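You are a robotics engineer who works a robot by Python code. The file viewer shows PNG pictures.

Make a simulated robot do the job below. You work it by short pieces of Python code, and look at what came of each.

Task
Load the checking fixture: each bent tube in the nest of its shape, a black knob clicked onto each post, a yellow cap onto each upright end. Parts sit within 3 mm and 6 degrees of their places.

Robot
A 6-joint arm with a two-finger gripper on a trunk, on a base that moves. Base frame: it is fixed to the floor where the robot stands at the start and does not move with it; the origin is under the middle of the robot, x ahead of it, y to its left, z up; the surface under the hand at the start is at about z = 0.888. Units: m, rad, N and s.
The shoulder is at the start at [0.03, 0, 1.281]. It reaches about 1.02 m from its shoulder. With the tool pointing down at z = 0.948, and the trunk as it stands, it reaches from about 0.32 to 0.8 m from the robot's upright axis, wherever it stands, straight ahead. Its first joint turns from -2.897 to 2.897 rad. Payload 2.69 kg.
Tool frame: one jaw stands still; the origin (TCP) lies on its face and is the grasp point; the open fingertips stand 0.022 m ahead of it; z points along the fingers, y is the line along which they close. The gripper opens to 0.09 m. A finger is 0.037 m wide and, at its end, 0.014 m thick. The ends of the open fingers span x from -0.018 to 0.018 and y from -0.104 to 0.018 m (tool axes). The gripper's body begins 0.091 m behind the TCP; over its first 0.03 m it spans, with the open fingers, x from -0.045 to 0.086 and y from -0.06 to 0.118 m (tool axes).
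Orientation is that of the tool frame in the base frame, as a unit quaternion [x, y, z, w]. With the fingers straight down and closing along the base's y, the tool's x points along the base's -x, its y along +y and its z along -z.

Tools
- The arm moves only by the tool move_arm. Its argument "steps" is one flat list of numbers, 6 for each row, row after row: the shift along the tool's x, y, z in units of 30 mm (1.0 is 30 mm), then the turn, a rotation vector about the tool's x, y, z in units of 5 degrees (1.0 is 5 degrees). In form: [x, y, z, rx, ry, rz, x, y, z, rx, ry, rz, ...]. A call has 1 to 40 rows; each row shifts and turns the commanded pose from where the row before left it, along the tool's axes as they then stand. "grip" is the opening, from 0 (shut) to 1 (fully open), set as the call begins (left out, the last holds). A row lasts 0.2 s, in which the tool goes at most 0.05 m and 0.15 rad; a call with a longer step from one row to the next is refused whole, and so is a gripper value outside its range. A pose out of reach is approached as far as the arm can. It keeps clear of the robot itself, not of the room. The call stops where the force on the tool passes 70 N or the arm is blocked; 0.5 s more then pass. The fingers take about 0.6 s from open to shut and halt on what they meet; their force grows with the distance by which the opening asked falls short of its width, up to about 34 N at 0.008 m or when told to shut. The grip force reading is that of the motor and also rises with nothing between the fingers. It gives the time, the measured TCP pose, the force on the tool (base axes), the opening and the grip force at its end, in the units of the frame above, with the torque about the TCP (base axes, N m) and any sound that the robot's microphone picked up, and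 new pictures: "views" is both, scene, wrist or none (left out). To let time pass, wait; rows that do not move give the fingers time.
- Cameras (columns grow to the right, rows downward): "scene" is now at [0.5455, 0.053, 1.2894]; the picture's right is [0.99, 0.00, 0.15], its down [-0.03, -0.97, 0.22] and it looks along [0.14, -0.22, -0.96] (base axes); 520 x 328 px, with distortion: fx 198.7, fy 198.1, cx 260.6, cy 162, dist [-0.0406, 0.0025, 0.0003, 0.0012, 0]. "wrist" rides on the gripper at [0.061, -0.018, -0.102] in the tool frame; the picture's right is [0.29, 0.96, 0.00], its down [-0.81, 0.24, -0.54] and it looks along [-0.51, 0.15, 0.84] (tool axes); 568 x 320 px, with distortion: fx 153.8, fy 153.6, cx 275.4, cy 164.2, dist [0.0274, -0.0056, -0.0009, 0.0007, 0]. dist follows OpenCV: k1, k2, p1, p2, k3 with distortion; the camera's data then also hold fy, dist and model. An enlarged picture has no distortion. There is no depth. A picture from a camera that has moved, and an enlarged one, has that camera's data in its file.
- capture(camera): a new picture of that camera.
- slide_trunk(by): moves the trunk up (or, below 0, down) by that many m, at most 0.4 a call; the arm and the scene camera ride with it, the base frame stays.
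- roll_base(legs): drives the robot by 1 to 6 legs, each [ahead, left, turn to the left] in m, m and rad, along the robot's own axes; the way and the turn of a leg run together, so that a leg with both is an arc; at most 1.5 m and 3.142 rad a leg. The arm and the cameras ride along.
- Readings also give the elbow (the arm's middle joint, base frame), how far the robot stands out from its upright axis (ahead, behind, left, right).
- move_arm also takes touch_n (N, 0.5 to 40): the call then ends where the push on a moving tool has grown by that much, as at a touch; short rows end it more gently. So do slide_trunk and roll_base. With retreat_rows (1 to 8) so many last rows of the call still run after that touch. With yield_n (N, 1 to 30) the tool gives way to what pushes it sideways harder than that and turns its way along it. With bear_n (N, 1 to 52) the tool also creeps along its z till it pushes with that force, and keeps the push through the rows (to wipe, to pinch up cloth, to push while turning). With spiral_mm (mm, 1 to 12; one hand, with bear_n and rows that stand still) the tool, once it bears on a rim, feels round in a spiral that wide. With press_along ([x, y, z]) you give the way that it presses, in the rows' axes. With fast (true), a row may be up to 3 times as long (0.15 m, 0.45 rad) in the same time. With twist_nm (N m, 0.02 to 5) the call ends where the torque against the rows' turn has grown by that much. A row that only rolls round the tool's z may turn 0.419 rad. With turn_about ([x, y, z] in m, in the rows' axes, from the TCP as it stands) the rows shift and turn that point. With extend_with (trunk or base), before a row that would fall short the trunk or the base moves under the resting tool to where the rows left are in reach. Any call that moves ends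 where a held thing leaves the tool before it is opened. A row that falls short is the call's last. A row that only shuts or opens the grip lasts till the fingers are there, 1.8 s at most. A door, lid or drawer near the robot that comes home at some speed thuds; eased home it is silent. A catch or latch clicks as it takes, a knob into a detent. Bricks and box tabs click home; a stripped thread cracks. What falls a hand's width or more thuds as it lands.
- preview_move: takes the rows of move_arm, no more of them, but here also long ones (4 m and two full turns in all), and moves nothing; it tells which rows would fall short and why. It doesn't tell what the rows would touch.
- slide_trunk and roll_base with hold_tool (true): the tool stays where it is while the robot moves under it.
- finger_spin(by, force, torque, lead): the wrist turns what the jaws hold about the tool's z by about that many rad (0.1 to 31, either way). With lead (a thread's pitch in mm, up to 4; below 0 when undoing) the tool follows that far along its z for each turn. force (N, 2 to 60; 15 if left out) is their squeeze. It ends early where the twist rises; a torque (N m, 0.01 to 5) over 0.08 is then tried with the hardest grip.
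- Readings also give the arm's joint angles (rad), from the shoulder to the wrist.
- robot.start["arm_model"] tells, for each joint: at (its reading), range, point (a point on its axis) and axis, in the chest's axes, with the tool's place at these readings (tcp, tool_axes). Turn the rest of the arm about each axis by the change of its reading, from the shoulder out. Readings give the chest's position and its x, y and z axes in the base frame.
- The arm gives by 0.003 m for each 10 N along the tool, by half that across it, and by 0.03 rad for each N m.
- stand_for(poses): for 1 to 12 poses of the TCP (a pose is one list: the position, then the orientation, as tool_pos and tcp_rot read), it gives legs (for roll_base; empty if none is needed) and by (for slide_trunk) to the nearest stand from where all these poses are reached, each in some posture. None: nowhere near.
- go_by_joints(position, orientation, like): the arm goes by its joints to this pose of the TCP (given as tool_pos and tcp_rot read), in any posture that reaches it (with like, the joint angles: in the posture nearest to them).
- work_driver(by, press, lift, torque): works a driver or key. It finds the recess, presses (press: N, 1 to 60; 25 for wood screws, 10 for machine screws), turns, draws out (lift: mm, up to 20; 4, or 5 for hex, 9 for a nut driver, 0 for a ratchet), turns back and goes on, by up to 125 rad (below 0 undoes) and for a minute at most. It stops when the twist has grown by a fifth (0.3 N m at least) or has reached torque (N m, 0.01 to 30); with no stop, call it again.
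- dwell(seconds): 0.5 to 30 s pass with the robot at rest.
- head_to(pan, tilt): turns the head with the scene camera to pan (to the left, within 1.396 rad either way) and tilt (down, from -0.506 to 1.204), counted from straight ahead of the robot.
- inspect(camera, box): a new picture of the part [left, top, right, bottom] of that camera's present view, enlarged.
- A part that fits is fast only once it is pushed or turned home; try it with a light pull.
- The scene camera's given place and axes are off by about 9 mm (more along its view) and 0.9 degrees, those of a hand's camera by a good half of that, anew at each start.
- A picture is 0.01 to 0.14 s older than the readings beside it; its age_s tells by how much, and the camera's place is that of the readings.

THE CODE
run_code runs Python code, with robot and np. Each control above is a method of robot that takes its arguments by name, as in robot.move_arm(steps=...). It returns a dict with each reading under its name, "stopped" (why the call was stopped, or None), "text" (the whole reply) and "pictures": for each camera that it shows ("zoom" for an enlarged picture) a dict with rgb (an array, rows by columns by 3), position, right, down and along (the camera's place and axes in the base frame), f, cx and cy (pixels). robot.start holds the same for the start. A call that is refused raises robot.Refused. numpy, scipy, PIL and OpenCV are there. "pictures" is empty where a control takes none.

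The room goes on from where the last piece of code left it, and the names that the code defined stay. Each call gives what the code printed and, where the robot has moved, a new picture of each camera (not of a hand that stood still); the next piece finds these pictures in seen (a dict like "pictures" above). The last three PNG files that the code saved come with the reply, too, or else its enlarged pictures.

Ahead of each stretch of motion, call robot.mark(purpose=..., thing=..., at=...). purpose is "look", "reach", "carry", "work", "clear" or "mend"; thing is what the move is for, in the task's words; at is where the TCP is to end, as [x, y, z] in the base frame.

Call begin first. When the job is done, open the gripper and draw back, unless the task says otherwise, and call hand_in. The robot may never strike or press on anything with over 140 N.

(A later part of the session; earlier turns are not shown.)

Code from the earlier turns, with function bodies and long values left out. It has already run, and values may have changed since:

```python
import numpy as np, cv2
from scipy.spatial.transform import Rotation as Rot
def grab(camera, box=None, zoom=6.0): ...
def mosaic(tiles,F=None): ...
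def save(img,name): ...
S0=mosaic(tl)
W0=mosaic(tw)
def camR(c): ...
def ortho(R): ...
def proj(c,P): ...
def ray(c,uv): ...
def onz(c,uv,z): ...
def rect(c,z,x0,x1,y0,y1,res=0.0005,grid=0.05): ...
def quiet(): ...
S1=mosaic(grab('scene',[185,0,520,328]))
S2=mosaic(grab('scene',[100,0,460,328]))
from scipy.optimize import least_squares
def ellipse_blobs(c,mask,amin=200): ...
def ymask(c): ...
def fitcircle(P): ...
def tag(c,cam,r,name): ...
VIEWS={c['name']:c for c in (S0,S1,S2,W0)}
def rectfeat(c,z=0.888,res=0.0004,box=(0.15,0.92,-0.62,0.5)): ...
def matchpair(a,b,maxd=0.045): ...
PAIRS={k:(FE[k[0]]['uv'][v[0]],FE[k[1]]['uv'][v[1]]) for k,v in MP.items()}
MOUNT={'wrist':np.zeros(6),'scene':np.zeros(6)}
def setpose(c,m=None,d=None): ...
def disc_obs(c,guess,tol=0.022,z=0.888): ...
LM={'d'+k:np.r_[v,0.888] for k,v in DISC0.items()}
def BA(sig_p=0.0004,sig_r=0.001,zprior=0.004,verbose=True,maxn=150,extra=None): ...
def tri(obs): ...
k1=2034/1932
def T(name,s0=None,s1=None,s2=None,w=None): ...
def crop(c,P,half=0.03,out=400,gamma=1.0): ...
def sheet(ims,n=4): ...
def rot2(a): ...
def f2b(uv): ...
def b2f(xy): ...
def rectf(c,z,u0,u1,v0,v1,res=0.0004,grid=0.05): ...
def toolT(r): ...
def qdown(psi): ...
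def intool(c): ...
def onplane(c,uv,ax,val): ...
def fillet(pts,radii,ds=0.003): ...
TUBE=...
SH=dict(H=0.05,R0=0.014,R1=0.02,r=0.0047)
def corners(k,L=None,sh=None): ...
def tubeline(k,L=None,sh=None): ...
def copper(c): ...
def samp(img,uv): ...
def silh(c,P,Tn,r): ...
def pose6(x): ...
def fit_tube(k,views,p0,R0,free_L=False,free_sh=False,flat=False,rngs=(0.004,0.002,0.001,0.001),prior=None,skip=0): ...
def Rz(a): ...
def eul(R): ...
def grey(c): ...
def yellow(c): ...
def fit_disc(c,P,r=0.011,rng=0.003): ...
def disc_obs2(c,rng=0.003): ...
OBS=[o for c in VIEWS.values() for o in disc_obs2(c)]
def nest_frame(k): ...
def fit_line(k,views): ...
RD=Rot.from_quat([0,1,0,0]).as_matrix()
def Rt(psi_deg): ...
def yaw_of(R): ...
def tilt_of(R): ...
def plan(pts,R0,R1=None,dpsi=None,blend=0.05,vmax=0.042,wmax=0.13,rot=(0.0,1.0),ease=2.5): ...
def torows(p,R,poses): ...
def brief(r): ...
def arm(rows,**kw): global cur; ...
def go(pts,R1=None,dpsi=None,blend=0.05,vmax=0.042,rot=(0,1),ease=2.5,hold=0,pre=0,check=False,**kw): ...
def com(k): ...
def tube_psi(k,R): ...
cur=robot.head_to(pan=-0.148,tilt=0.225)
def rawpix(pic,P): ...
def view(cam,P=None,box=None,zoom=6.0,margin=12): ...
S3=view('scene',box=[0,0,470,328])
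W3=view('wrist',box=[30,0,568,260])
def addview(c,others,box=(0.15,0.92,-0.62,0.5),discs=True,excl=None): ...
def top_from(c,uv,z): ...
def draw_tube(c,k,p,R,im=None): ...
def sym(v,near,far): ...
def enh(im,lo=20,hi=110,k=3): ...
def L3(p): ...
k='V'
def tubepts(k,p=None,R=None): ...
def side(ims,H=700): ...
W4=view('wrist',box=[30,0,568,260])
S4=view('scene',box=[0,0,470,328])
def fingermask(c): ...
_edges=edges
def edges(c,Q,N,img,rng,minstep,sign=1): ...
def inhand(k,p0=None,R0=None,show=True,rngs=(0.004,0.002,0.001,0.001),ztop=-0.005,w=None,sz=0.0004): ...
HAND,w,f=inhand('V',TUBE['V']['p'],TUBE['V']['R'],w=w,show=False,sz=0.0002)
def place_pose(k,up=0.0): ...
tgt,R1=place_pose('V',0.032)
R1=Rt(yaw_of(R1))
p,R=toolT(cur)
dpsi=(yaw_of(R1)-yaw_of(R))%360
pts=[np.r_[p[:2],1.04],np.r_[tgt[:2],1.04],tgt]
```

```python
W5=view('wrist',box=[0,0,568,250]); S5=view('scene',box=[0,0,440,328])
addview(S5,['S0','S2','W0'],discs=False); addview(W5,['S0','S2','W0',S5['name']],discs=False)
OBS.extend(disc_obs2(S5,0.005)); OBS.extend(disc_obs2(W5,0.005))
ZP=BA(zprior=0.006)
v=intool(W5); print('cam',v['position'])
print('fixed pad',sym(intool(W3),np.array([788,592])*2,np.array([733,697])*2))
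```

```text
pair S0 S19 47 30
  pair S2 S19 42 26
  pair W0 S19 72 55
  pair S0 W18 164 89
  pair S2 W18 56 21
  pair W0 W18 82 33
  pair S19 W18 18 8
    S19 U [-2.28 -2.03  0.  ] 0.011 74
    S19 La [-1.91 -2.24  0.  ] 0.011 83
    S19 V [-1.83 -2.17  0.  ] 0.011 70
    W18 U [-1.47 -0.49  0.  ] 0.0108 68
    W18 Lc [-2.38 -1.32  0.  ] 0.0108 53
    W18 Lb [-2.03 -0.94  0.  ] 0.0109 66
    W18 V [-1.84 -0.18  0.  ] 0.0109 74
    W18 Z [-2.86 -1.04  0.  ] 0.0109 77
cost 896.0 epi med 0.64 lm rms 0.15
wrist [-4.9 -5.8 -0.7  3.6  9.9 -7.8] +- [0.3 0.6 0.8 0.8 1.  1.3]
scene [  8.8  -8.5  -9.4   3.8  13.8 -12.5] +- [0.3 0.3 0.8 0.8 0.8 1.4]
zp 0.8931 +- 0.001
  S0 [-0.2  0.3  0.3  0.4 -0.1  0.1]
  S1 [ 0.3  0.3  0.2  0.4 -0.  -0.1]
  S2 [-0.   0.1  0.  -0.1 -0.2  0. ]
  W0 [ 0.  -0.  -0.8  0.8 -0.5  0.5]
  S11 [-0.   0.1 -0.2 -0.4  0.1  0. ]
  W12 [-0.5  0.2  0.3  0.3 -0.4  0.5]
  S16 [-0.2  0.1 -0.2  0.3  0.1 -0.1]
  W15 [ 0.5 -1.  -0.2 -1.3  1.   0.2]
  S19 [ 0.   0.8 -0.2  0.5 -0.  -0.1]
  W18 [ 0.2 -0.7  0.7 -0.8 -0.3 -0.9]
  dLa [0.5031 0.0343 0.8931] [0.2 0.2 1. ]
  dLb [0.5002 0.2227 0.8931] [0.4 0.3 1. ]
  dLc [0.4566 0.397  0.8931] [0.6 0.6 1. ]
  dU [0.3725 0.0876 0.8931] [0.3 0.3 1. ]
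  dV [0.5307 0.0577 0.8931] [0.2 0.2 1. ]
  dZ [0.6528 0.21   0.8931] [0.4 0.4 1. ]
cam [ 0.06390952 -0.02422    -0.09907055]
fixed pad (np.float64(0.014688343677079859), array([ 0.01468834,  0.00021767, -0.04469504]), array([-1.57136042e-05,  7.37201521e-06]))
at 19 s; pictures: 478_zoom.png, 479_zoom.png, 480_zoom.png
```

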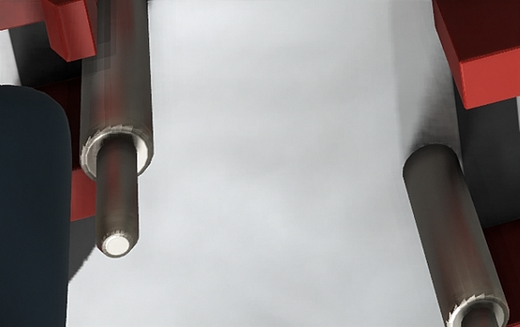

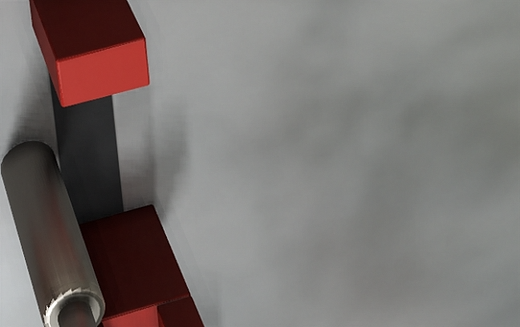

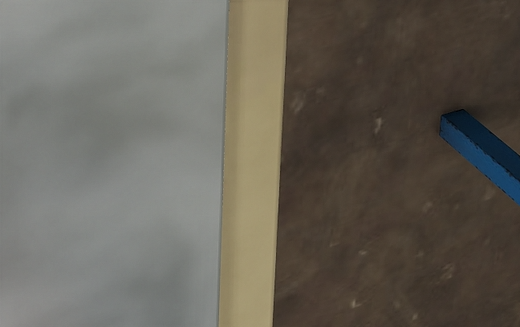

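```python
for n,c in VIEWS.items():
    R=Rot.from_quat(c['tool_q']).as_matrix(); Rc=R.T@c['rep_R']
    print(n,((c['rep_p']-c['tool_pos'])@R*1000).round(1),Rot.from_matrix(Rc).as_rotvec().round(4),c['head'])
ZP=BA(zprior=0.006,sig_p=0.002,sig_r=0.004)
HAND,w,f=inhand('V',w=W5,show=False,sz=0.0003)
q,Q=nest_frame('V'); print('nest',q.round(4),eul(Q))
im=draw_tube(W5,'V',f['p'],f['R']); draw_tube(W5,'V',q+[0,0,0.0205],Q,im)
save(im[150:1250,500:2100],'a.png')
```

```text
S0 [-15.5  91.  -58.3] [ 0.2287  0.3492 -3.0992] [-0.148, 0.225]
S1 [ 31.5  90.9 -62. ] [ 0.4657 -0.3443  3.0511] [0.302, 0.225]
S2 [-13.7 139.2 -70.6] [-0.2275  0.3894  3.0884] [-0.15, -0.251]
W0 [  61.   -19.3 -103.7] [-0.4837 -0.3601  1.2409] [-0.148, 0.225]
S11 [-16.5  91.2 -58.6] [ 0.2328  0.3512 -3.0956] [-0.15, 0.223]
W12 [  60.   -19.6 -102.7] [-0.4826 -0.3629  1.243 ] [-0.15, 0.223]
S16 [-16.3  91.  -58.6] [ 0.234   0.3468 -3.0981] [-0.15, 0.223]
W15 [  61.5  -19.1 -102.5] [-0.4892 -0.3628  1.2413] [-0.15, 0.223]
S19 [-15.4  91.9 -58.2] [ 0.2326  0.3506 -3.0957] [-0.15, 0.223]
W18 [  60.2  -18.  -101.6] [-0.485  -0.3644  1.2411] [-0.15, 0.223]
cost 873.5 epi med 0.62 lm rms 0.11
wrist [-4.2 -6.5 -0.4  3.   6.1 -2.3] +- [1.2 1.7 2.1 2.  2.7 3.5]
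scene [ 8.7 -8.2 -8.6  3.7 13.2 -6.4] +- [1.  1.1 2.3 2.  2.  4. ]
zp 0.8924 +- 0.0028
  S0 [-0.1  0.4  0.3  0.  -0.5  0.1]
  S1 [ 1.   0.7  0.2  2.7  0.1 -0.5]
  S2 [ 0.4  0.1  0.2 -1.  -3.5 -0.4]
  W0 [-0.3 -0.6 -1.3  1.8 -1.8  1.1]
  S11 [-0.4  0.3 -0.2 -1.8  0.3 -0.1]
  W12 [-1.2 -0.2  0.   0.5 -0.8  0.9]
  S16 [-0.3  0.3 -0.1  0.4  0.3 -0.2]
  W15 [ 0.4 -1.3 -0.3 -0.2  2.3  1.1]
  S19 [ 0.2  0.9 -0.1 -0.8 -0.7 -0.2]
  W18 [ 0.3 -0.5  0.8 -1.1 -2.1 -0.7]
  dLa [0.5036 0.0344 0.8924] [0.9 0.9 2.8]
  dLb [0.5019 0.2228 0.8924] [1.3 1.5 2.8]
  dLc [0.4595 0.3973 0.8924] [1.9 2.2 2.8]
  dU [0.3735 0.0884 0.8924] [1.2 1.1 2.8]
  dV [0.5314 0.0576 0.8924] [0.9 0.9 2.8]
  dZ [0.6545 0.2092 0.8924] [1.4 1.5 2.8]
tube [0.5341 0.0594 0.9457] [ 0.43  0.   73.77] [66] [0.17] sd [0.2 0.2 0.3 3.3 5.8 2.9] | top in tool [ 0.0007 -0.0029 -0.0047] axis in tool deg [0.55 0.5 ]
nest [0.5314 0.0576 0.8924] [ 0.    0.   73.85]
at 19 s; pictures: a.png
```

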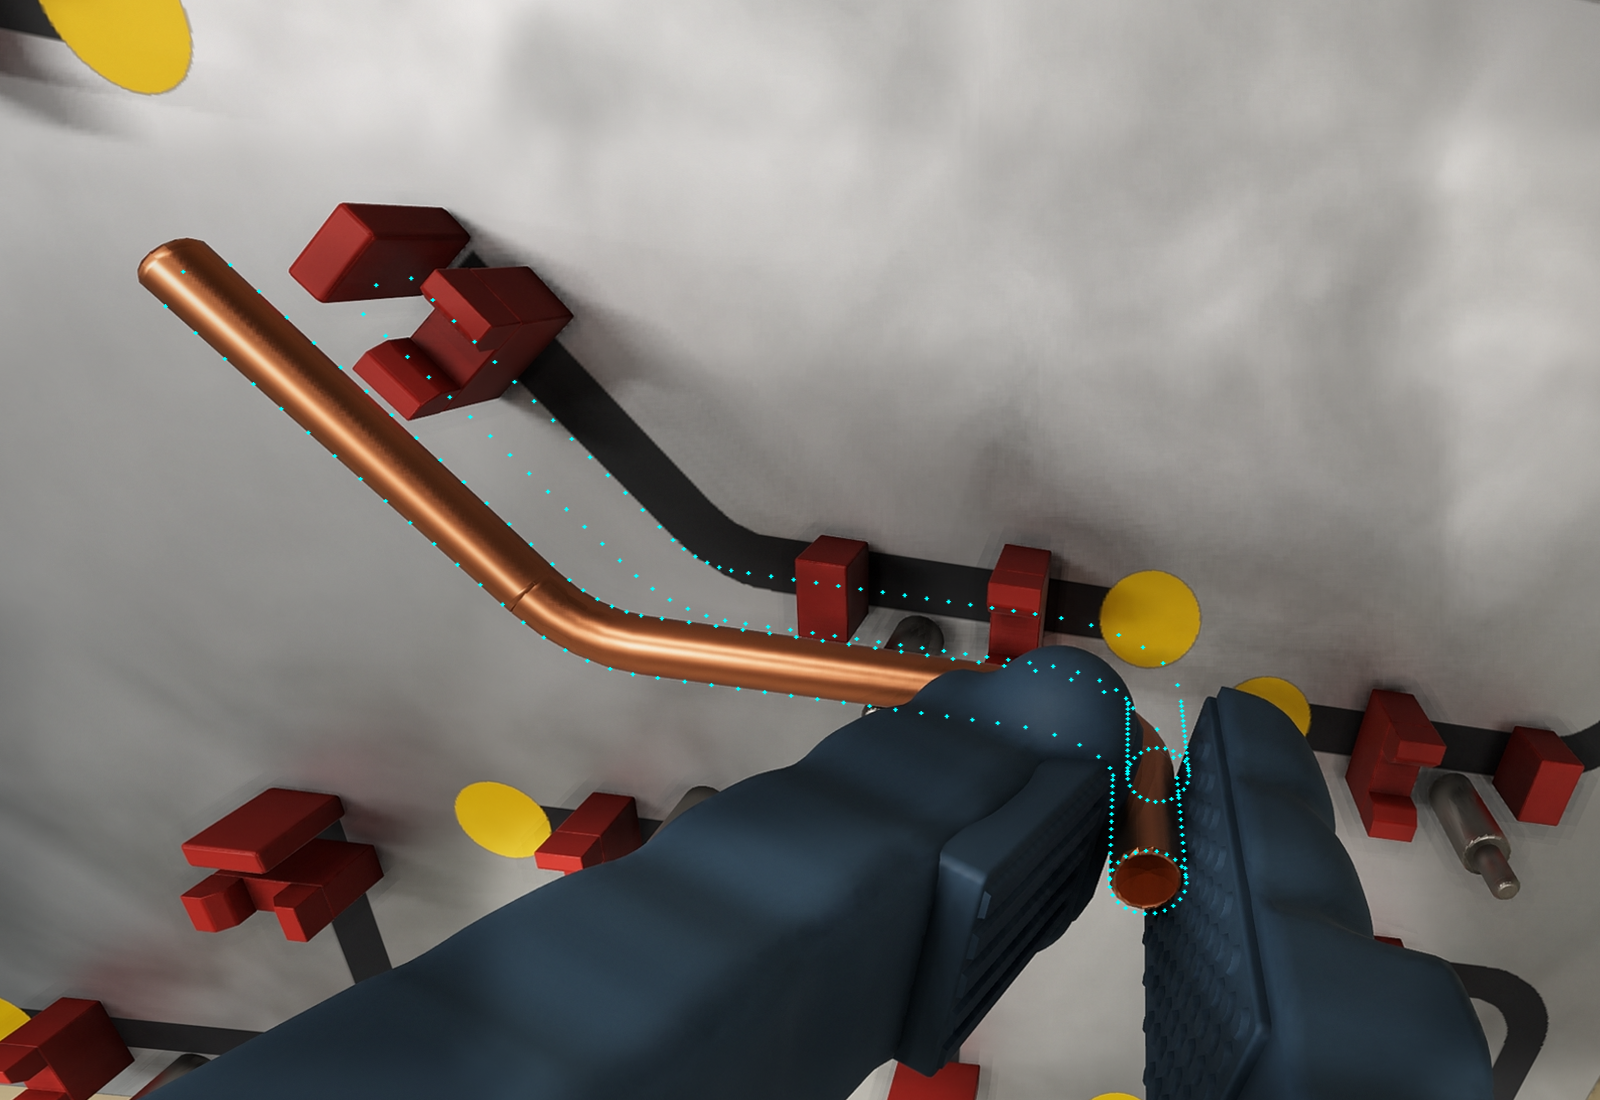

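```python
STOPS={'A':['W0'],'B':['S11','W12'],'C':['S16','W15'],'D':['S19','W18']}
FREE=['S0','S1','S2']
def rep_in_tool(c):
    R=Rot.from_quat(c['tool_q']).as_matrix(); return (c['rep_p']-c['tool_pos'])@R,R.T@c['rep_R']
NOM={}
for cam in ('wrist','scene'):
    a=[rep_in_tool(VIEWS[n]) for s in STOPS.values() for n in s if VIEWS[n]['cam']==cam]
    NOM[cam]=(np.mean([x[0] for x in a],0),Rot.from_matrix(np.array([x[1] for x in a])).mean().as_matrix())
MT={cam:np.r_[NOM[cam][0]+NOM[cam][1]@MOUNT[cam][:3],Rot.from_matrix(NOM[cam][1]@Rot.from_rotvec(MOUNT[cam][3:]).as_matrix()).as_rotvec()] for cam in NOM}
TOOL={}
def put(c,p,R):
    m=MT[c['cam']]; c['position']=p+R@m[:3]; c['right'],c['down'],c['along']=(R@Rot.from_rotvec(m[3:]).as_matrix()).T; c['tp'],c['tR']=p,R; return c
def setpose(c,*a):
    return put(c,*toolT(cur))
def intool(c):
    v=dict(c); return put(v,np.zeros(3),np.eye(3))
PADPX=[]
def BA2(verbose=True,maxn=120,sp=0.0004,sr=0.0015):
    stops=list(STOPS); lms=sorted({o[1] for o in OBS}); rs=np.random.RandomState(0); prs={}
    for k,(a,b) in PAIRS.items():
        if len(a): i=rs.permutation(len(a))[:maxn]; prs[k]=(a[i],b[i])
    x0=np.concatenate([MT['wrist'],MT['scene'],MOUNT['scene'],[ZP]]+[TOOL.get(s,np.zeros(6)) for s in stops]+[VIEWS[n]['delta'] for n in FREE]+[LM[l] for l in lms])
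    ns=len(stops); o1=19; o2=o1+6*ns; o3=o2+6*len(FREE); RV=lambda v:Rot.from_rotvec(v).as_matrix()
    RD0={s:(VIEWS[STOPS[s][0]]['tool_pos'],Rot.from_quat(VIEWS[STOPS[s][0]]['tool_q']).as_matrix()) for s in stops}
    def cams(x):
        C={};TT={}; M={'wrist':(x[:3],RV(x[3:6])),'scene':(x[6:9],RV(x[9:12]))}
        for i,s in enumerate(stops):
            d=x[o1+6*i:o1+6*i+6]; p=RD0[s][0]+d[:3]; R=RV(d[3:])@RD0[s][1]; TT[s]=(p,R)
            for n in STOPS[s]: m=M[VIEWS[n]['cam']]; C[n]=(p+R@m[0],R@m[1])
        for i,n in enumerate(FREE):
            d=x[o2+6*i:o2+6*i+6]; c=VIEWS[n]; C[n]=(c['rep_p']+c['rep_R']@x[12:15]+d[:3],RV(d[3:])@c['rep_R']@RV(x[15:18]))
        return C,TT,M
    def res(x,parts=False):
        C,TT,M=cams(x); L={l:x[o3+3*i:o3+3*i+3] for i,l in enumerate(lms)}; zp=x[18]
        def rr(n,uv):
            c=VIEWS[n]; d=np.c_[(uv[:,0]-c['cx'])/c['f'],(uv[:,1]-c['cy'])/c['f'],np.ones(len(uv))]@C[n][1].T; return d/np.linalg.norm(d,axis=1,keepdims=True)
        e1=[]
        for (a,b),(ua,ub) in prs.items():
            ra,rb=rr(a,ua),rr(b,ub); t=C[b][0]-C[a][0]; t=t/np.linalg.norm(t); na=np.cross(t,ra); nb=np.cross(t,rb)
            e1.append((na*rb).sum(1)/np.sqrt((na**2).sum(1)+(nb**2).sum(1))*1000/0.7)
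        e1=np.concatenate(e1); e1r=np.sign(e1)*np.sqrt(2*np.log1p(e1**2/2))*0.6
        e2=[]
        for n,l,uv in OBS:
            c=VIEWS[n]; q=(L[l]-C[n][0])@C[n][1]; e2.append([c['f']*q[0]/q[2]+c['cx']-uv[0],c['f']*q[1]/q[2]+c['cy']-uv[1]])
        e2=np.array(e2)
        pri=[(x[:3]-[0.061,-0.018,-0.102])/0.005,x[12:15]/0.007,x[15:18]/0.01,
             (x[6:9]-NOM['scene'][0]-NOM['scene'][1]@x[12:15])/0.0005,Rot.from_matrix(M['scene'][1].T@NOM['scene'][1]@RV(x[15:18])).as_rotvec()/0.002]
        for i in range(ns): d=x[o1+6*i:o1+6*i+6]; pri+=[d[:3]/sp,d[3:]/sr]
        for i in range(len(FREE)): d=x[o2+6*i:o2+6*i+6]; pri+=[d[:3]/0.0005,d[3:]/0.002]
        pri.append([(L[l][2]-zp)/0.00005 for l in lms if l[0]=='d'])
        # the fixed pad: its tip stands 0.021 ahead
        c=VIEWS['W12']; d=M['wrist'][1]@np.array([(1524-c['cx'])/c['f'],(844-c['cy'])/c['f'],1]); P=x[:3]+d*(0.0178-x[0])/d[0]
        pri.append([(P[2]-0.0205)/0.002])
        if parts: return e1,e2,P
        return np.concatenate([e1r,e2.ravel()/0.4]+[np.ravel(p) for p in pri])
    s=least_squares(res,x0,x_scale=1e-3,method='lm'); x=s.x; C,TT,M=cams(x)
    MT['wrist'],MT['scene'],MOUNT['scene']=x[:6].copy(),x[6:12].copy(),x[12:18].copy()
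    for i,st in enumerate(stops):
        TOOL[st]=x[o1+6*i:o1+6*i+6].copy()
        for n in STOPS[st]: put(VIEWS[n],*TT[st])
    for i,n in enumerate(FREE):
        c=VIEWS[n]; c['delta']=x[o2+6*i:o2+6*i+6].copy(); c['position']=C[n][0]; c['right'],c['down'],c['along']=C[n][1].T
    for i,l in enumerate(lms): LM[l]=x[o3+3*i:o3+3*i+3].copy()
    sd=np.sqrt(np.diag(np.linalg.pinv(s.jac.T@s.jac)))
    if verbose:
        e1,e2,P=res(x,True); print('cost',round(s.cost,1),'epi',np.median(abs(e1)).round(2),'lm rms',np.sqrt((e2**2).mean()).round(2),'pad tip',P.round(4))
        for i,k in enumerate(['wrist','scene']): print(k,(MT[k]*1000).round(1),'+-',(sd[6*i:6*i+6]*1000).round(1))
        print('zp',x[18].round(4),sd[18].round(4))
        for st in stops: print(' ',st,(TOOL[st]*1000).round(1))
        for n in FREE: print(' ',n,(VIEWS[n]['delta']*1000).round(1))
        for i,l in enumerate(lms): print(' ',l,LM[l].round(4),(sd[o3+3*i:o3+3*i+3]*1000).round(1))
    return x[18]
ZP=BA2()
print('fixed pad',sym(intool(W3),np.array([788,592])*2,np.array([733,697])*2))
for k in TUBE:
    x,m=fit_line(k,[S0,S1,S2,W0,W5]); print(k,'dyaw',np.degrees(x[0]).round(2),'lat',(x[1]*1000).round(2),x[2:].round(4),m.round(2))
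```

```text
cost 884.9 epi 0.9 lm rms 0.36 pad tip [0.0178 0.0009 0.0194]
wrist [  64.9  -24.5  -98.6 -487.2 -355.8 1233. ] +- [0.4 0.3 1.  0.9 1.3 2.4]
scene [  -23.8   101.2   -66.1   249.    345.2 -3107.7] +- [0.3 0.3 1.  1.7 1.9 2.5]
zp 0.8915 0.0012
  A [-0.3 -1.2  0.1  3.5  3.6  2. ]
  B [ 0.   0.4 -0.  -3.1 -1.2 -1.6]
  C [ 0.2  0.3 -0.3 -1.5 -1.5  1. ]
  D [-0.2  0.1 -0.1 -0.3 -0.3 -1.4]
  S0 [-0.2  0.1  0.2  0.3 -0.4 -0.2]
  S1 [ 0.4  0.4  0.3  1.2 -0.2 -0. ]
  S2 [ 0.1  0.2 -0.  -0.7 -1.7 -0.6]
  dLa [0.5031 0.0347 0.8915] [0.3 0.3 1.2]
  dLb [0.5007 0.2238 0.8915] [0.7 0.5 1.2]
  dLc [0.4574 0.3988 0.8915] [1.1 0.8 1.2]
  dU [0.3723 0.0885 0.8915] [0.5 0.4 1.2]
  dV [0.531  0.0582 0.8916] [0.3 0.3 1.2]
  dZ [0.6537 0.2106 0.8915] [0.7 0.6 1.2]
fixed pad (np.float64(0.014979532109106644), array([ 0.01497953,  0.00199845, -0.04243252]), array([-5.06055988e-05,  2.39182202e-05]))
U dyaw -0.07 lat -0.08 [0.1154 0.0702 0.0701 0.0059] 0.13
La dyaw -0.18 lat 0.01 [0.0881 0.1044 0.0059] 0.11
Lc dyaw 0.0 lat -0.08 [0.1106 0.0881 0.0058] 0.04
Lb dyaw -0.12 lat -0.07 [0.1104 0.088  0.0059] 0.05
V dyaw -0.06 lat -0.0 [0.0903 0.0613 0.0059] 0.05
Z dyaw 0.24 lat -0.17 [0.0887 0.0557 0.05   0.0058] 0.11
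at 19 s; pictures: none, as the robot has not moved
```

```python
def normcrop(c,x0,x1,y0,y1,F=930):
    X,Y=np.meshgrid(np.arange(x0,x1,1/F),np.arange(y0,y1,1/F))
    return cv2.remap(c['rgb'],(X*c['f']+c['cx']).astype(np.float32),(Y*c['f']+c['cy']).astype(np.float32),cv2.INTER_CUBIC)
ref=None
for c in (W3,W0,W4,W5):
    g=normcrop(c,0.035,0.14,0.03,0.28).mean(2).astype(np.float32); g=np.log(g+5); g=cv2.GaussianBlur(g,(0,0),1)-cv2.GaussianBlur(g,(0,0),4)
    if ref is None: ref=g
    print(c['name'],cv2.phaseCorrelate(ref,g,cv2.createHanningWindow(g.shape[::-1],cv2.CV_32F)))
STOPS={'A':['W0'],'B':['W12'],'C':['W15'],'D':['W18']}; FREE=['S0','S1','S2','S11','S16','S19']
ZP=BA2(sp=0.0006,sr=0.002)
print('fixed pad',sym(intool(W3),np.array([788,592])*2,np.array([733,697])*2))
```

```text
W12 ((2.273960575394085e-08, 1.1369806429684104e-08), 0.95061532274882)
W0 ((-0.33375594630131644, -0.0659998752509523), 0.39887206013997395)
W15 ((-0.08717663520490504, 0.1879328166062635), 0.6294042501449585)
W18 ((0.5129639047047476, -0.7052685565764136), 0.18812983798980712)
cost 793.6 epi 0.63 lm rms 0.1 pad tip [0.0178 0.0005 0.018 ]
wrist [  64.5  -25.   -99.9 -486.2 -353.4 1233.4] +- [0.4 0.4 1.  1.2 1.5 2.3]
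scene [  -23.7   101.6   -66.8   253.7   345.9 -3107.8] +- [0.6 0.6 1.1 3.6 3.6 3. ]
zp 0.8934 0.0011
  A [-0.4 -0.5 -0.1  1.4  0.6  1.7]
  B [ 0.3 -0.4  0.3 -1.3 -0.  -1.2]
  C [ 0.4 -0.6 -0.   0.9 -1.   0.9]
  D [-0.6 -1.1  0.1  1.1 -0.3 -1.3]
  S0 [-0.2  0.2  0.1  0.4 -0.3  0.1]
  S1 [ 0.4  0.3  0.   1.2 -0.2 -0.1]
  S2 [ 0.   0.1 -0.1 -0.5 -1.3 -0.1]
  S11 [-0.1  0.3 -0.1 -0.5  0.3 -0.1]
  S16 [-0.1  0.2 -0.   1.   0.3 -0.2]
  S19 [ 0.3  0.8 -0.1  1.  -0.8 -0.2]
  dLa [0.5034 0.0343 0.8934] [0.3 0.3 1.1]
  dLb [0.5008 0.2225 0.8934] [0.6 0.4 1.1]
  dLc [0.4577 0.3966 0.8934] [1.  0.7 1.1]
  dU [0.3732 0.0877 0.8934] [0.5 0.4 1.1]
  dV [0.5311 0.0577 0.8934] [0.3 0.3 1.1]
  dZ [0.6533 0.2096 0.8934] [0.6 0.5 1.1]
fixed pad (np.float64(0.014892030680432846), array([ 0.01489203,  0.00151978, -0.04374551]), array([-2.76369998e-05,  1.30504931e-05]))
at 19 s; pictures: none, as the robot has not moved
```

```python
def plate_yaw():
    F={'U':(0.026,0.1359),'La':(0.167,0.1208),'Lc':(0.021,0.4586),'Lb':(0.1117,0.3022),'V':(0.1872,0.1511),'Z':(0.2629,0.3325)}
    A=np.array([F[k] for k in F]); B=np.array([LM['d'+k][:2] for k in F]); a=A-A.mean(0); b=B-B.mean(0)
    th=np.arctan2((a[:,0]*b[:,1]-a[:,1]*b[:,0]).sum(),(a*b).sum()); sc=np.sqrt((b**2).sum()/(a**2).sum())
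    return th,sc,B.mean(0)-rot2(th)@A.mean(0)*sc
YAW,SC,O=plate_yaw(); print(np.degrees(YAW),SC,O)
for k in TUBE:
    Lk=list(TUBE[k]['L']); x,m=fit_line(k,[S0,S1,S2,W0,W5]); print(k,'dyaw',np.degrees(x[0]).round(2),'lat',(x[1]*1000).round(2),x[2:].round(4),m.round(2))
    TUBE[k]['L']=list(x[2:-2])+[Lk[-1]]
TUBE['V']['L'][1]=0.0645
def rel(c):
    """base-frame pose (map) -> tool frame, by the picture's localized tool pose"""
    return c['tp'],c['tR']
def inhand(k,w,p0=None,R0=None,ztop=-0.005,sz=0.0003,rngs=(0.004,0.002,0.001,0.001)):
    p,R=rel(w)
    if p0 is None: p0=p+R@HAND[0]; R0=R@HAND[1]
    def pr(q,Q):
        a=((q+Q[:,2]*0.05)-p)@R; return [(a[2]-ztop)/sz]
    f=fit_tube(k,[w],p0,R0,prior=pr,rngs=rngs)
    h=((f['p']-p)@R,R.T@f['R']); top=(f['p']+f['R'][:,2]*0.05-p)@R
    print('tube',f['p'].round(4),eul(f['R']),f['n'],f['med'],'| top in tool',top.round(4),'axis in tool deg',np.degrees(h[1][:2,2]).round(2))
    return h,f
HAND,f=inhand('V',W5,ztop=-0.0052)
def to_reading(c,p,R):
    """a map pose of the tool -> the pose to ask for, given how picture c was localized"""
    p0,R0=toolT(cur); D=R0@c['tR'].T
    return p0+D@(p-c['tp']),D@R
tgt,R1=place_pose('V',0.0); print(tgt,yaw_of(R1),np.degrees(R1[:2,2])); 
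tgt,R1=to_reading(W5,tgt,R1); print(tgt,yaw_of(R1),np.degrees(R1[:2,2]),toolT(cur)[0])
```

```text
-16.17725161959367 0.9922551308679144 [ 0.31085998 -0.03458958]
U dyaw -0.08 lat 0.05 [0.1149 0.0698 0.0658 0.0058] 0.08
La dyaw -0.09 lat 0.04 [0.0879 0.1091 0.0059] 0.05
Lc dyaw 0.03 lat -0.07 [0.11   0.0861 0.0058] 0.05
Lb dyaw -0.04 lat -0.04 [0.1098 0.088  0.0059] 0.05
V dyaw -0.0 lat -0.04 [0.09   0.063  0.0059] 0.05
Z dyaw 0.09 lat -0.05 [0.0882 0.0557 0.05   0.0058] 0.06
tube [0.5339 0.0602 0.9461] [ 1.700e-01 -1.000e-02  7.416e+01] [65] [0.16] | top in tool [ 0.0002 -0.0047 -0.0051] axis in tool deg [0.28 0.48]
[0.52895717 0.05344844 0.95885148] 155.0971673348678 [ 0.05505467 -0.55706587]
[0.52959108 0.05446817 0.95879465] 155.1732731935126 [ 0.03999287 -0.61917613] [0.5326 0.057  0.991 ]
at 19 s; pictures: none, as the robot has not moved
```

```python
def localize(c,ks=None,verbose=True,sp=0.0012,sr=0.003):
    """refine the tool pose of wrist picture c against the painted discs and lines of the plate"""
    p0,R0=c['tp'].copy(),c['tR'].copy(); x=np.zeros(6)
    Qs=[];Ns=[];kind=[]
    a=np.linspace(0,2*np.pi,60,endpoint=False); Nc=np.c_[np.cos(a),np.sin(a),0*a]
    for k in TUBE:
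        q,Q=nest_frame(k); Qs.append(q+Nc*0.01085); Ns.append(Nc); kind+= [0]*60
        P,Tn=tubeline(k); P=P[20:]@Q.T+q; N=np.cross(Tn[20:]@Q.T,[0,0,1]); Qs+=[P+N*0.00585,P-N*0.00585]; Ns+=[N,-N]; kind+=[1]*(2*len(P))
    Q=np.vstack(Qs); N=np.vstack(Ns); kind=np.array(kind)
    vis=(Q-c['position'])@c['along']>0.03; Q,N,kind=Q[vis],N[vis],kind[vis]
    def setx(x): put(c,p0+x[:3],Rot.from_rotvec(x[3:]).as_matrix()@R0)
    for rng in (0.004,0.002,0.001,0.001):
        setx(x)
        e0,nn,pm,ok0=edges(c,Q,N,yellow(c),rng,0.12); e1,_,_,ok1=edges(c,Q,N,grey(c),rng,0.3,sign=-1)
        co=np.nan_to_num(samp(copper(c),proj(c,Q+N*0.0015)),nan=1); ci=np.nan_to_num(samp(copper(c),proj(c,Q-N*0.0015)),nan=1)
        ok=np.where(kind==0,ok0&(co<0.05),ok1&(co<0.05)&(ci<0.05)); e=np.where(kind[:,None]==0,e0,e1)
        def res(x,raw=False):
            setx(x); r=((proj(c,Q[ok])-e[ok])*nn[ok]).sum(1)
            if raw: return r
            r=r/(rng*700); return np.r_[np.sign(r)*np.sqrt(np.log1p(r**2))*0.7,x[:3]/sp,x[3:]/sr]
        s=least_squares(res,x,x_scale=1e-3); x=s.x
    r=res(x,True); sd=np.sqrt(np.diag(np.linalg.pinv(s.jac.T@s.jac)))
    if verbose: print('localized',(x*1000).round(1),'+-',(sd*1000).round(1),'n',int((ok&(kind==0)).sum()),int((ok&(kind==1)).sum()),'med px',np.median(abs(r)).round(2))
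    return c
localize(W5); HAND,f=inhand('V',W5,ztop=-0.0052)
tgt,R1=to_reading(W5,*place_pose('V',0.0125)); p,R=toolT(cur)
robot.mark(purpose='carry',thing='45-degree tube',at=L3(tgt-[0,0,0.0125]))
go([tgt+[0,0,0.008],tgt],R1,vmax=0.008,ease=1.5,blend=0.008,touch_n=4)
w=localize(view('wrist',box=[20,0,480,230])); HAND,f=inhand('V',w,ztop=-0.0052)
q,Q=nest_frame('V'); print('off nest mm',((f['p']-q)*1000).round(1),eul(f['R']@Q.T))
save(draw_tube(w,'V',f['p'],f['R'])[250:1150,350:1800],'a.png')
```

```text
localized [-0.  -0.  -0.   0.2 -0.2 -0. ] +- [0.  0.  0.  0.2 0.3 0.1] n 271 180 med px 0.3
tube [0.5346 0.0636 0.9462] [-0.56  3.16 75.24] [61] [0.03] | top in tool [-0.0017 -0.0106 -0.0051] axis in tool deg [-0.97 -2.53]
t=20.3 p=[0.5274 0.0487 0.9694] yaw=154.18 lean=[0.06 2.81] F=[0.3, -0.1, -0.8] T=[-0.03, -0.01, -0.03] w=0.0077 ff=33.7 q=[-0.075, 0.784, 0.0, 1.962, 0.127, 0.391, -2.737] stop=None joints allow a turn about the tool's z of: [5.76, -0.175]
   err mm [-1.2  0.  -1.4] rot deg [0.18 0.14 0.13] rows 5
localized [-0.  -0.6  1.1 -0.6 -0.4  1.1] +- [0.  0.  0.  0.2 0.3 0.2] n 242 131 med px 0.28
tube [0.5304 0.0581 0.9262] [ 0.74 -0.18 74.1 ] [58] [0.04] | top in tool [-0.0011 -0.0106 -0.0052] axis in tool deg [-0.37 -2.48]
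off nest mm [-0.7  0.4 32.7] [0.38 0.66 0.28]
at 20 s; pictures: scene, wrist, a.png
```

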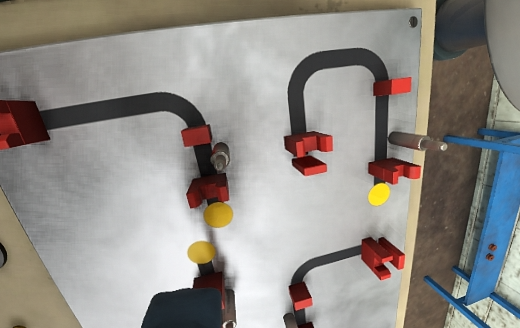

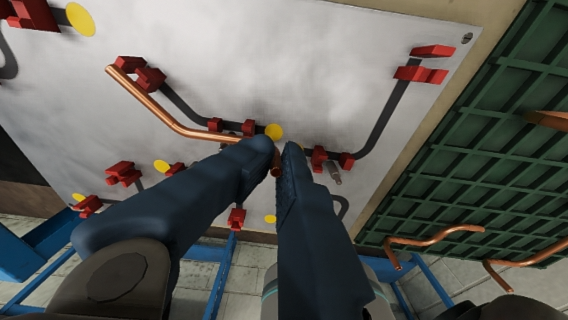

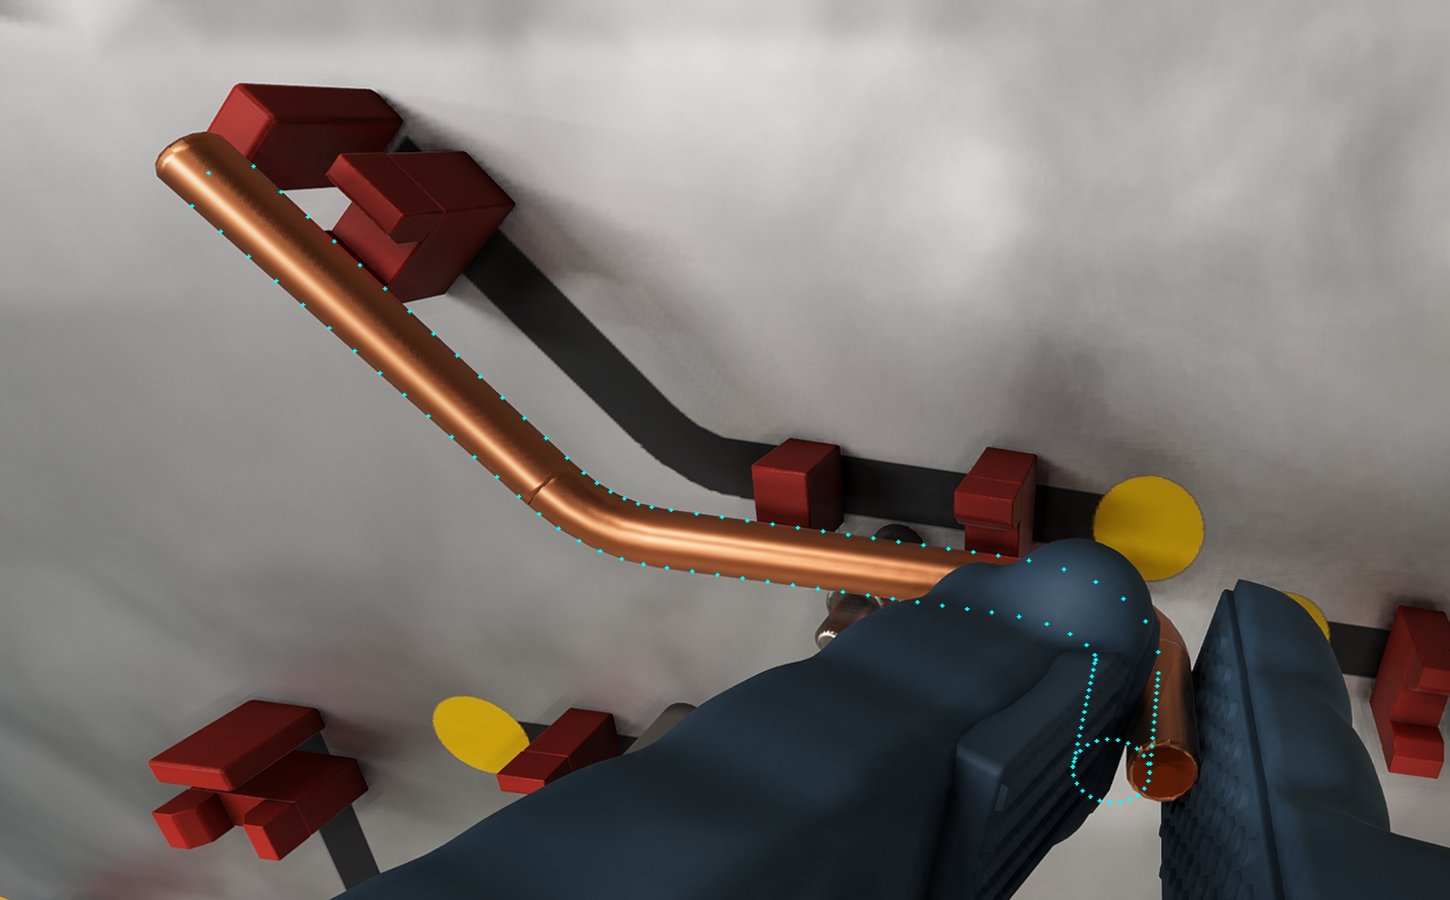

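```python
def outline(c,k,p,R,L,sh):
    P,Tn=tubeline(k,L,sh); P=P@R.T+p; Tn=Tn@R.T; r=sh['r']
    Q,N,s=silh(c,P,Tn,r); Qs=[Q];Ns=[N];S=[s]; cs=corners(k,L,sh)
    for e,t in ((cs[0]@R.T+p,-Tn[0]),(cs[-1]@R.T+p,Tn[-1])):
        d=e-c['position']; d/=np.linalg.norm(d); n=np.cross(t,d); sn=np.linalg.norm(n); n/=sn; m=np.cross(n,t)
        to=t-d*(t@d); to/=np.linalg.norm(to)
        if m@to<0: m=-m
        a=np.linspace(0.25,np.pi-0.25,14); q=e+(r-0.0001)*(np.cos(a)[:,None]*n+np.sin(a)[:,None]*m)
        tg=-np.sin(a)[:,None]*n+np.cos(a)[:,None]*m; nn=np.cross(tg,d); nn/=np.linalg.norm(nn,axis=1,keepdims=True); nn*=np.sign(nn@to+1e-9)[:,None]
        Qs.append(q); Ns.append(nn); S.append(np.ones(14))
    return np.vstack(Qs),np.vstack(Ns),np.concatenate(S)
def fit_tube(k,views,p0,R0,free_L=False,free_end=False,free_sh=False,flat=False,rngs=(0.004,0.002,0.001,0.001),prior=None):
    L=np.array(TUBE[k]['L']); keys=['R0','R1','r','H']
    x=np.r_[np.zeros(6),L,[SH[q] for q in keys]]; xi=x.copy(); nL=len(L)
    def ol(x,c): return outline(c,k,p0+x[:3],Rot.from_rotvec(x[3:6]).as_matrix()@R0,x[6:6+nL],dict(zip(keys,x[6+nL:])))
    sig=np.r_[[0.02]*3,[0.0003 if flat else 0.03]*2,0.1,[0.01 if free_L else 1e-6]*(nL-1),0.01 if free_end else 1e-6,[0.005 if free_sh else 1e-6]*4]
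    for rng in rngs:
        E=[]
        for c in views:
            Q,N,s=ol(x,c); cp=copper(c); e,nn,pm,ok=_edges(c,Q,N,np.maximum(cp,0),rng,0.04)
            ok&=(s>0.3)&((Q-c['position'])@c['along']>0.02)
            ok&=(np.nan_to_num(samp(cp,e-nn*pm[:,None]*1.0))>0.06)&(np.nan_to_num(samp(cp,e+nn*pm[:,None]*1.0),nan=1)<0.09)
            ok&=np.nan_to_num(samp((c['rgb'].max(2)==0).astype(np.float32),e+nn*6),nan=1)<0.1
            E.append((e,nn,pm,ok))
        def res(x,raw=False):
            o=[(((proj(c,ol(x,c)[0])-e)*nn).sum(1)/pm)[ok] for c,(e,nn,pm,ok) in zip(views,E)]
            if raw: return o
            o=np.concatenate(o)/(rng*200); o=np.sign(o)*np.sqrt(np.log1p(o**2))
            return np.r_[o,(x-xi)/sig,prior(p0+x[:3],Rot.from_rotvec(x[3:6]).as_matrix()@R0) if prior else []]
        s=least_squares(res,x,x_scale=1e-3); x=s.x
    o=res(x,True); sd=np.sqrt(np.diag(np.linalg.pinv(s.jac.T@s.jac)))
    return dict(p=p0+x[:3],R=Rot.from_rotvec(x[3:6]).as_matrix()@R0,L=x[6:6+nL],sh=x[6+nL:],n=[len(a) for a in o],rim=[(int(e[3][-28:-14].sum()),int(e[3][-14:].sum())) for e in E],med=[round(float(np.median(abs(a))),2) if len(a) else None for a in o],sd=sd[:6])
def draw_tube(c,k,p,R,im=None):
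    im=c['rgb'].copy() if im is None else im; Q,N,s=outline(c,k,p,R,None,SH)
    for u in proj(c,Q):
        if abs(u).max()<1e4: cv2.circle(im,(int(u[0]*8),int(u[1]*8)),12,(0,255,255),-1,cv2.LINE_AA,3)
    return im
ZT=ZP+0.003
MV={'V':[W4,S4,W3,S3,W0,S0,S1],'U':[W3,S3,W4,S4],'Lb':[W3,W0,S0],'Z':[S0,S1,W4,W5],'La':[S0,S1],'Lc':[S1,W4]}
for k in TUBE:
    p0=TUBE[k]['p'].copy()
    if k in('Z','La','Lc'): p0=np.r_[onz(S1,np.array({'Z':(194,1136),'La':(50,1493),'Lc':(362,1639)}[k])*k1,ZT+0.05)[:2],ZT]
    f=fit_tube(k,MV[k],p0,TUBE[k]['R'],flat=True,free_end=True,free_sh=k in'VU',free_L=k in'VU',prior=(lambda p,R:[(p[2]-ZT)/0.0005]) if k not in 'VU' else None)
    print(k,f['p'].round(4),eul(f['R']),f['L'].round(4),np.round(TUBE[k]['L'],4),f['sh'].round(4),f['n'],f['rim'],f['med']); TUBE[k]['fit']=f
```

```text
U [ 0.5184 -0.1889  0.8963] [-2.0000e-02  0.0000e+00 -1.0149e+02] [0.115  0.0699 0.065 ] [0.1149 0.0698 0.0658] [0.0245 0.022  0.0045 0.0491] [135, 81, 64, 89] [(14, 14), (9, 13), (9, 0), (10, 13)] [0.09, 0.07, 0.09, 0.16]
La [ 0.2267 -0.2933  0.8958] [ 2.00e-02 -1.00e-02 -1.06e+02] [0.0879 0.108 ] [0.0879 0.109 ] [0.022  0.022  0.0048 0.05  ] [117, 106] [(7, 14), (0, 13)] [0.25, 0.15]
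Lc [ 0.3818 -0.3241  0.8963] [-1.0000e-02  0.0000e+00 -1.0678e+02] [0.11   0.0856] [0.11   0.0861] [0.022  0.022  0.0048 0.05  ] [99, 1] [(1, 12), (0, 0)] [0.25, 0.62]
Lb [ 0.6018 -0.3905  0.8947] [ 1.0000e-02  1.0000e-02 -1.0625e+02] [0.1098 0.0853] [0.1098 0.088 ] [0.022  0.022  0.0048 0.05  ] [66, 123, 62] [(14, 0), (7, 14), (5, 0)] [0.15, 0.29, 0.36]
V [ 0.4964 -0.1585  0.8965] [ 6.0000e-02  2.0000e-02 -1.0597e+02] [0.0897 0.0636] [0.09   0.0645] [0.0176 0.0228 0.0044 0.0489] [131, 32, 73, 122, 79, 121, 108] [(14, 14), (0, 0), (14, 0), (14, 14), (9, 0), (5, 14), (9, 14)] [0.17, 0.11, 0.15, 0.17, 0.15, 0.26, 0.23]
Z [ 0.3089 -0.1046  0.8961] [ 1.0000e-02 -2.0000e-02 -1.0604e+02] [0.0882 0.0557 0.0457] [0.0882 0.0557 0.05  ] [0.022  0.022  0.0048 0.05  ] [164, 156, 0, 150] [(6, 14), (2, 14), (0, 0), (0, 14)] [0.22, 0.19, None, 0.26]
at 20 s; pictures: none, as the robot has not moved
```

```python
SH.update(r=0.0045,H=0.049,R0=0.021,R1=0.022)
for k,l in dict(U=0.065,La=0.108,Lc=0.0856,Lb=0.0855,V=0.0636,Z=0.046).items():
    TUBE[k]['L'][-1]=l; TUBE[k]['p'],TUBE[k]['R']=TUBE[k]['fit']['p'],TUBE[k]['fit']['R']
def hand0(k,ztop=-0.004):
    Rh=RD.T@Rz(np.radians(-90-TUBE[k]['beta'])); return np.array([0,-0.0035,ztop+SH['H']]),Rh
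def inhand(k,w,h=None,ztop=-0.0045,sz=0.0008,rngs=(0.004,0.002,0.001,0.001)):
    p,R=rel(w); h=h or HAND; p0=p+R@h[0]; R0=R@h[1]
    def pr(q,Q):
        a=((q+Q[:,2]*SH['H'])-p)@R; return [(a[2]-ztop)/sz,(a[1]+0.0035)/0.0015]
    f=fit_tube(k,[w],p0,R0,prior=pr,rngs=rngs)
    h=((f['p']-p)@R,R.T@f['R']); top=(f['p']+f['R'][:,2]*SH['H']-p)@R
    q,Q=nest_frame(k)
    print('tube',f['p'].round(4),eul(f['R']),f['n'],f['rim'],f['med'],'| top in tool',top.round(4),'axis in tool deg',np.degrees(h[1][:2,2]).round(2),'| off nest mm',((f['p']-q)*1000).round(1),eul(f['R']@Q.T))
    f['ok']=f['rim'][0][0]>=5 and abs(top[1]+0.0035)<0.002 and f['med'][0]<0.25
    return h,f
print(TUBE['V']['R'].round(2)); 
for c in (W5,w):
    HAND,f=inhand('V',c,hand0('V'))
save(draw_tube(w,'V',f['p'],f['R'])[250:1150,350:1800],'a.png')
```

```text
[[-0.28  0.96 -0.  ]
 [-0.96 -0.28 -0.  ]
 [-0.    0.    1.  ]]
tube [0.5341 0.0599 0.947 ] [ 0.41 -0.23 73.87] [101] [(14, 13)] [0.1] | top in tool [ 0.0007 -0.0044 -0.005 ] axis in tool deg [0.56 0.65] | off nest mm [ 3.   2.3 53.5] [0.34 0.33 0.05]
tube [0.5297 0.0546 0.9266] [ 1.16 -3.46 72.66] [88] [(14, 12)] [0.09] | top in tool [ 0.0006 -0.0043 -0.0049] axis in tool deg [0.52 0.72] | off nest mm [-1.4 -3.1 33.2] [ 3.64  0.15 -1.12]
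at 20 s; pictures: a.png
```

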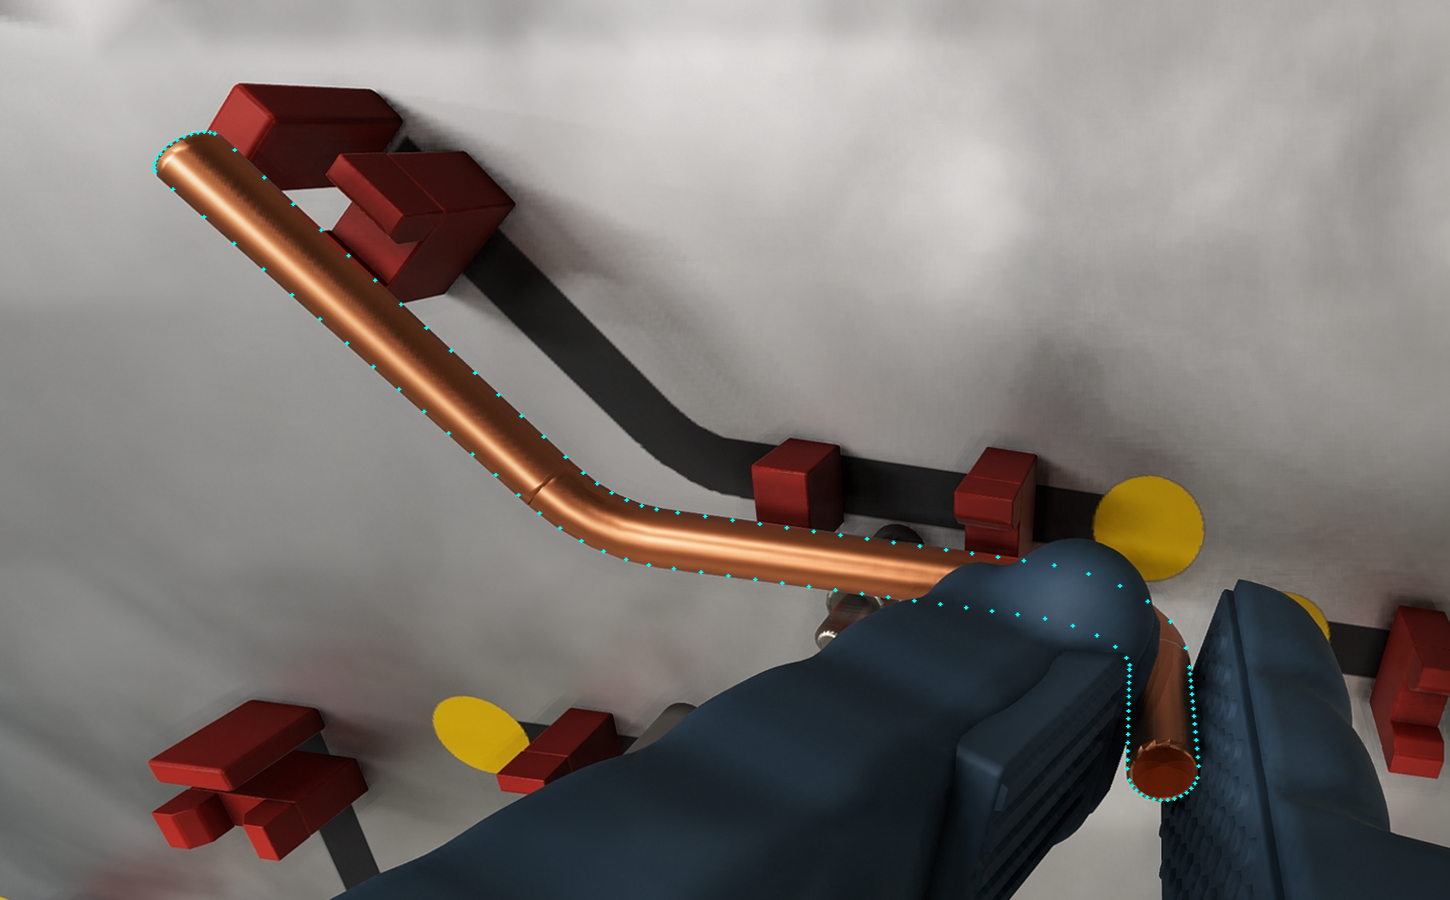

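```python
q,Q=nest_frame('V'); cs=corners('V'); t=(cs[-1]-cs[-2]); t/=np.linalg.norm(t); n=np.array([-t[1],t[0],0])
def endcoord(P): a=(P-q)@Q-cs[-1]; return (np.array([a@t,a@n,a[2]])*1000).round(1)
o5=np.array([500,150]); ow=np.array([350,250])
for nm,a,b in [('stop inner bottom',(470,238),(403,123)),('paint end',(472,252),(408,138)),('fork corner bottom',(573,317),(515,205))]:
    print(nm,endcoord(onz(W5,np.array(a)+o5,ZP)),endcoord(onz(w,np.array(b)+ow,ZP)))
def vert(c,bot,top):
    B=onz(c,np.array(bot,float),ZP); s=least_squares(lambda h:proj(c,B+[0,0,h[0]])-top,[0.02]); return s.x[0].round(4),s.fun.round(1)
print('stop h',vert(W5,np.array((470,238))+o5,np.array((373,237))+o5),'fork floor',vert(w,np.array((515,205))+ow,np.array((443,212))+ow),'fork top',vert(w,np.array((515,205))+ow,np.array((402,217))+ow),'pad',vert(w,np.array((840,447))+ow,np.array((806,473))+ow),vert(W5,np.array((867,543))+o5,np.array((838,568))+o5))
```

```text
stop inner bottom [ 1.4 -7.3  0. ] [ 1.3 -7.1  0. ]
paint end [-0.  -5.7  0. ] [-0.3 -5.8  0. ]
fork corner bottom [-16.9 -11.5   0. ] [-16.9 -11.5   0. ]
stop h (np.float64(0.0251), array([-0. ,  0.3])) fork floor (np.float64(0.0177), array([0.1, 0.9])) fork top (np.float64(0.0265), array([0. , 0.4])) pad (np.float64(0.0172), array([1.6, 1.9])) (np.float64(0.02), array([4. , 3.5]))
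at 20 s; pictures: none, as the robot has not moved
```

```python
ZN=0.0221
def place_pose(k,up=0.0):
    q,Q=nest_frame(k); cs=corners(k); t=cs[-1]-cs[-2]; t/=np.linalg.norm(t)
    q=q+[0,0,ZN+up]-Q@t*0.0002
    R=Q@HAND[1].T; return q-R@HAND[0],R
def nest_err(k,f):
    q,Q=nest_frame(k); cs=np.array(corners(k)); t=cs[-1]-cs[-2]; t/=np.linalg.norm(t); n=np.array([-t[1],t[0],0])
    d=lambda P:((P@f['R'].T+f['p'])-q)@Q-P-[0,0,ZN]
    a,b,c=d(np.array([0.026,0,0])),d(cs[2]),d(cs[-1])
    e=np.array([a[1],c@n,c@t,a[2],b[2],c[2]])*1000
    print('   fork1 lat %.1f | end lat %.1f toward stop %.1f | heights %.1f %.1f %.1f'%tuple(e)); return e
def look_tube(k,box=[0,0,480,230]):
    global HAND,w,f
    w=localize(view('wrist',box=box)); HAND,f=inhand(k,w); e=nest_err(k,f)
    save(draw_tube(w,k,f['p'],f['R'])[100:1150,200:1900],'a.png'); return e
robot.mark(purpose='mend',thing='45-degree tube',at=L3(place_pose('V',0.010)[0]))
tgt,R1=to_reading(w,*place_pose('V',0.010)); go([tgt],R1,vmax=0.005,ease=1.0)
e=look_tube('V')
```

```text
t=21.2 p=[0.5304 0.055  0.9698] yaw=155.04 lean=[ 0.08 -0.72] F=[0.4, -1.2, -0.8] T=[-0.03, 0.02, 0.04] w=0.0077 ff=34.3 q=[-0.115, 0.789, 0.0, 1.95, -0.033, 0.398, -2.56] stop=None joints allow a turn about the tool's z of: [5.585, -0.349]
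   err mm [1.8 0.5 1.2] rot deg [ 0.11  0.07 -0.3 ] rows 3
localized [-1.2 -0.7  0.1 -0.8 -2.2  0.2] +- [0.  0.  0.  0.2 0.3 0.2] n 232 128 med px 0.31
tube [0.5315 0.0582 0.9256] [ 3.000e-02 -1.600e-01  7.346e+01] [84] [(14, 9)] [0.1] | top in tool [ 0.0005 -0.0043 -0.0048] axis in tool deg [0.56 0.77] | off nest mm [ 0.5  0.5 32.2] [ 0.16 -0.02 -0.36]
   fork1 lat -0.5 | end lat -0.6 toward stop 1.1 | heights 10.2 10.4 10.5
at 21 s; pictures: scene, wrist, a.png
```

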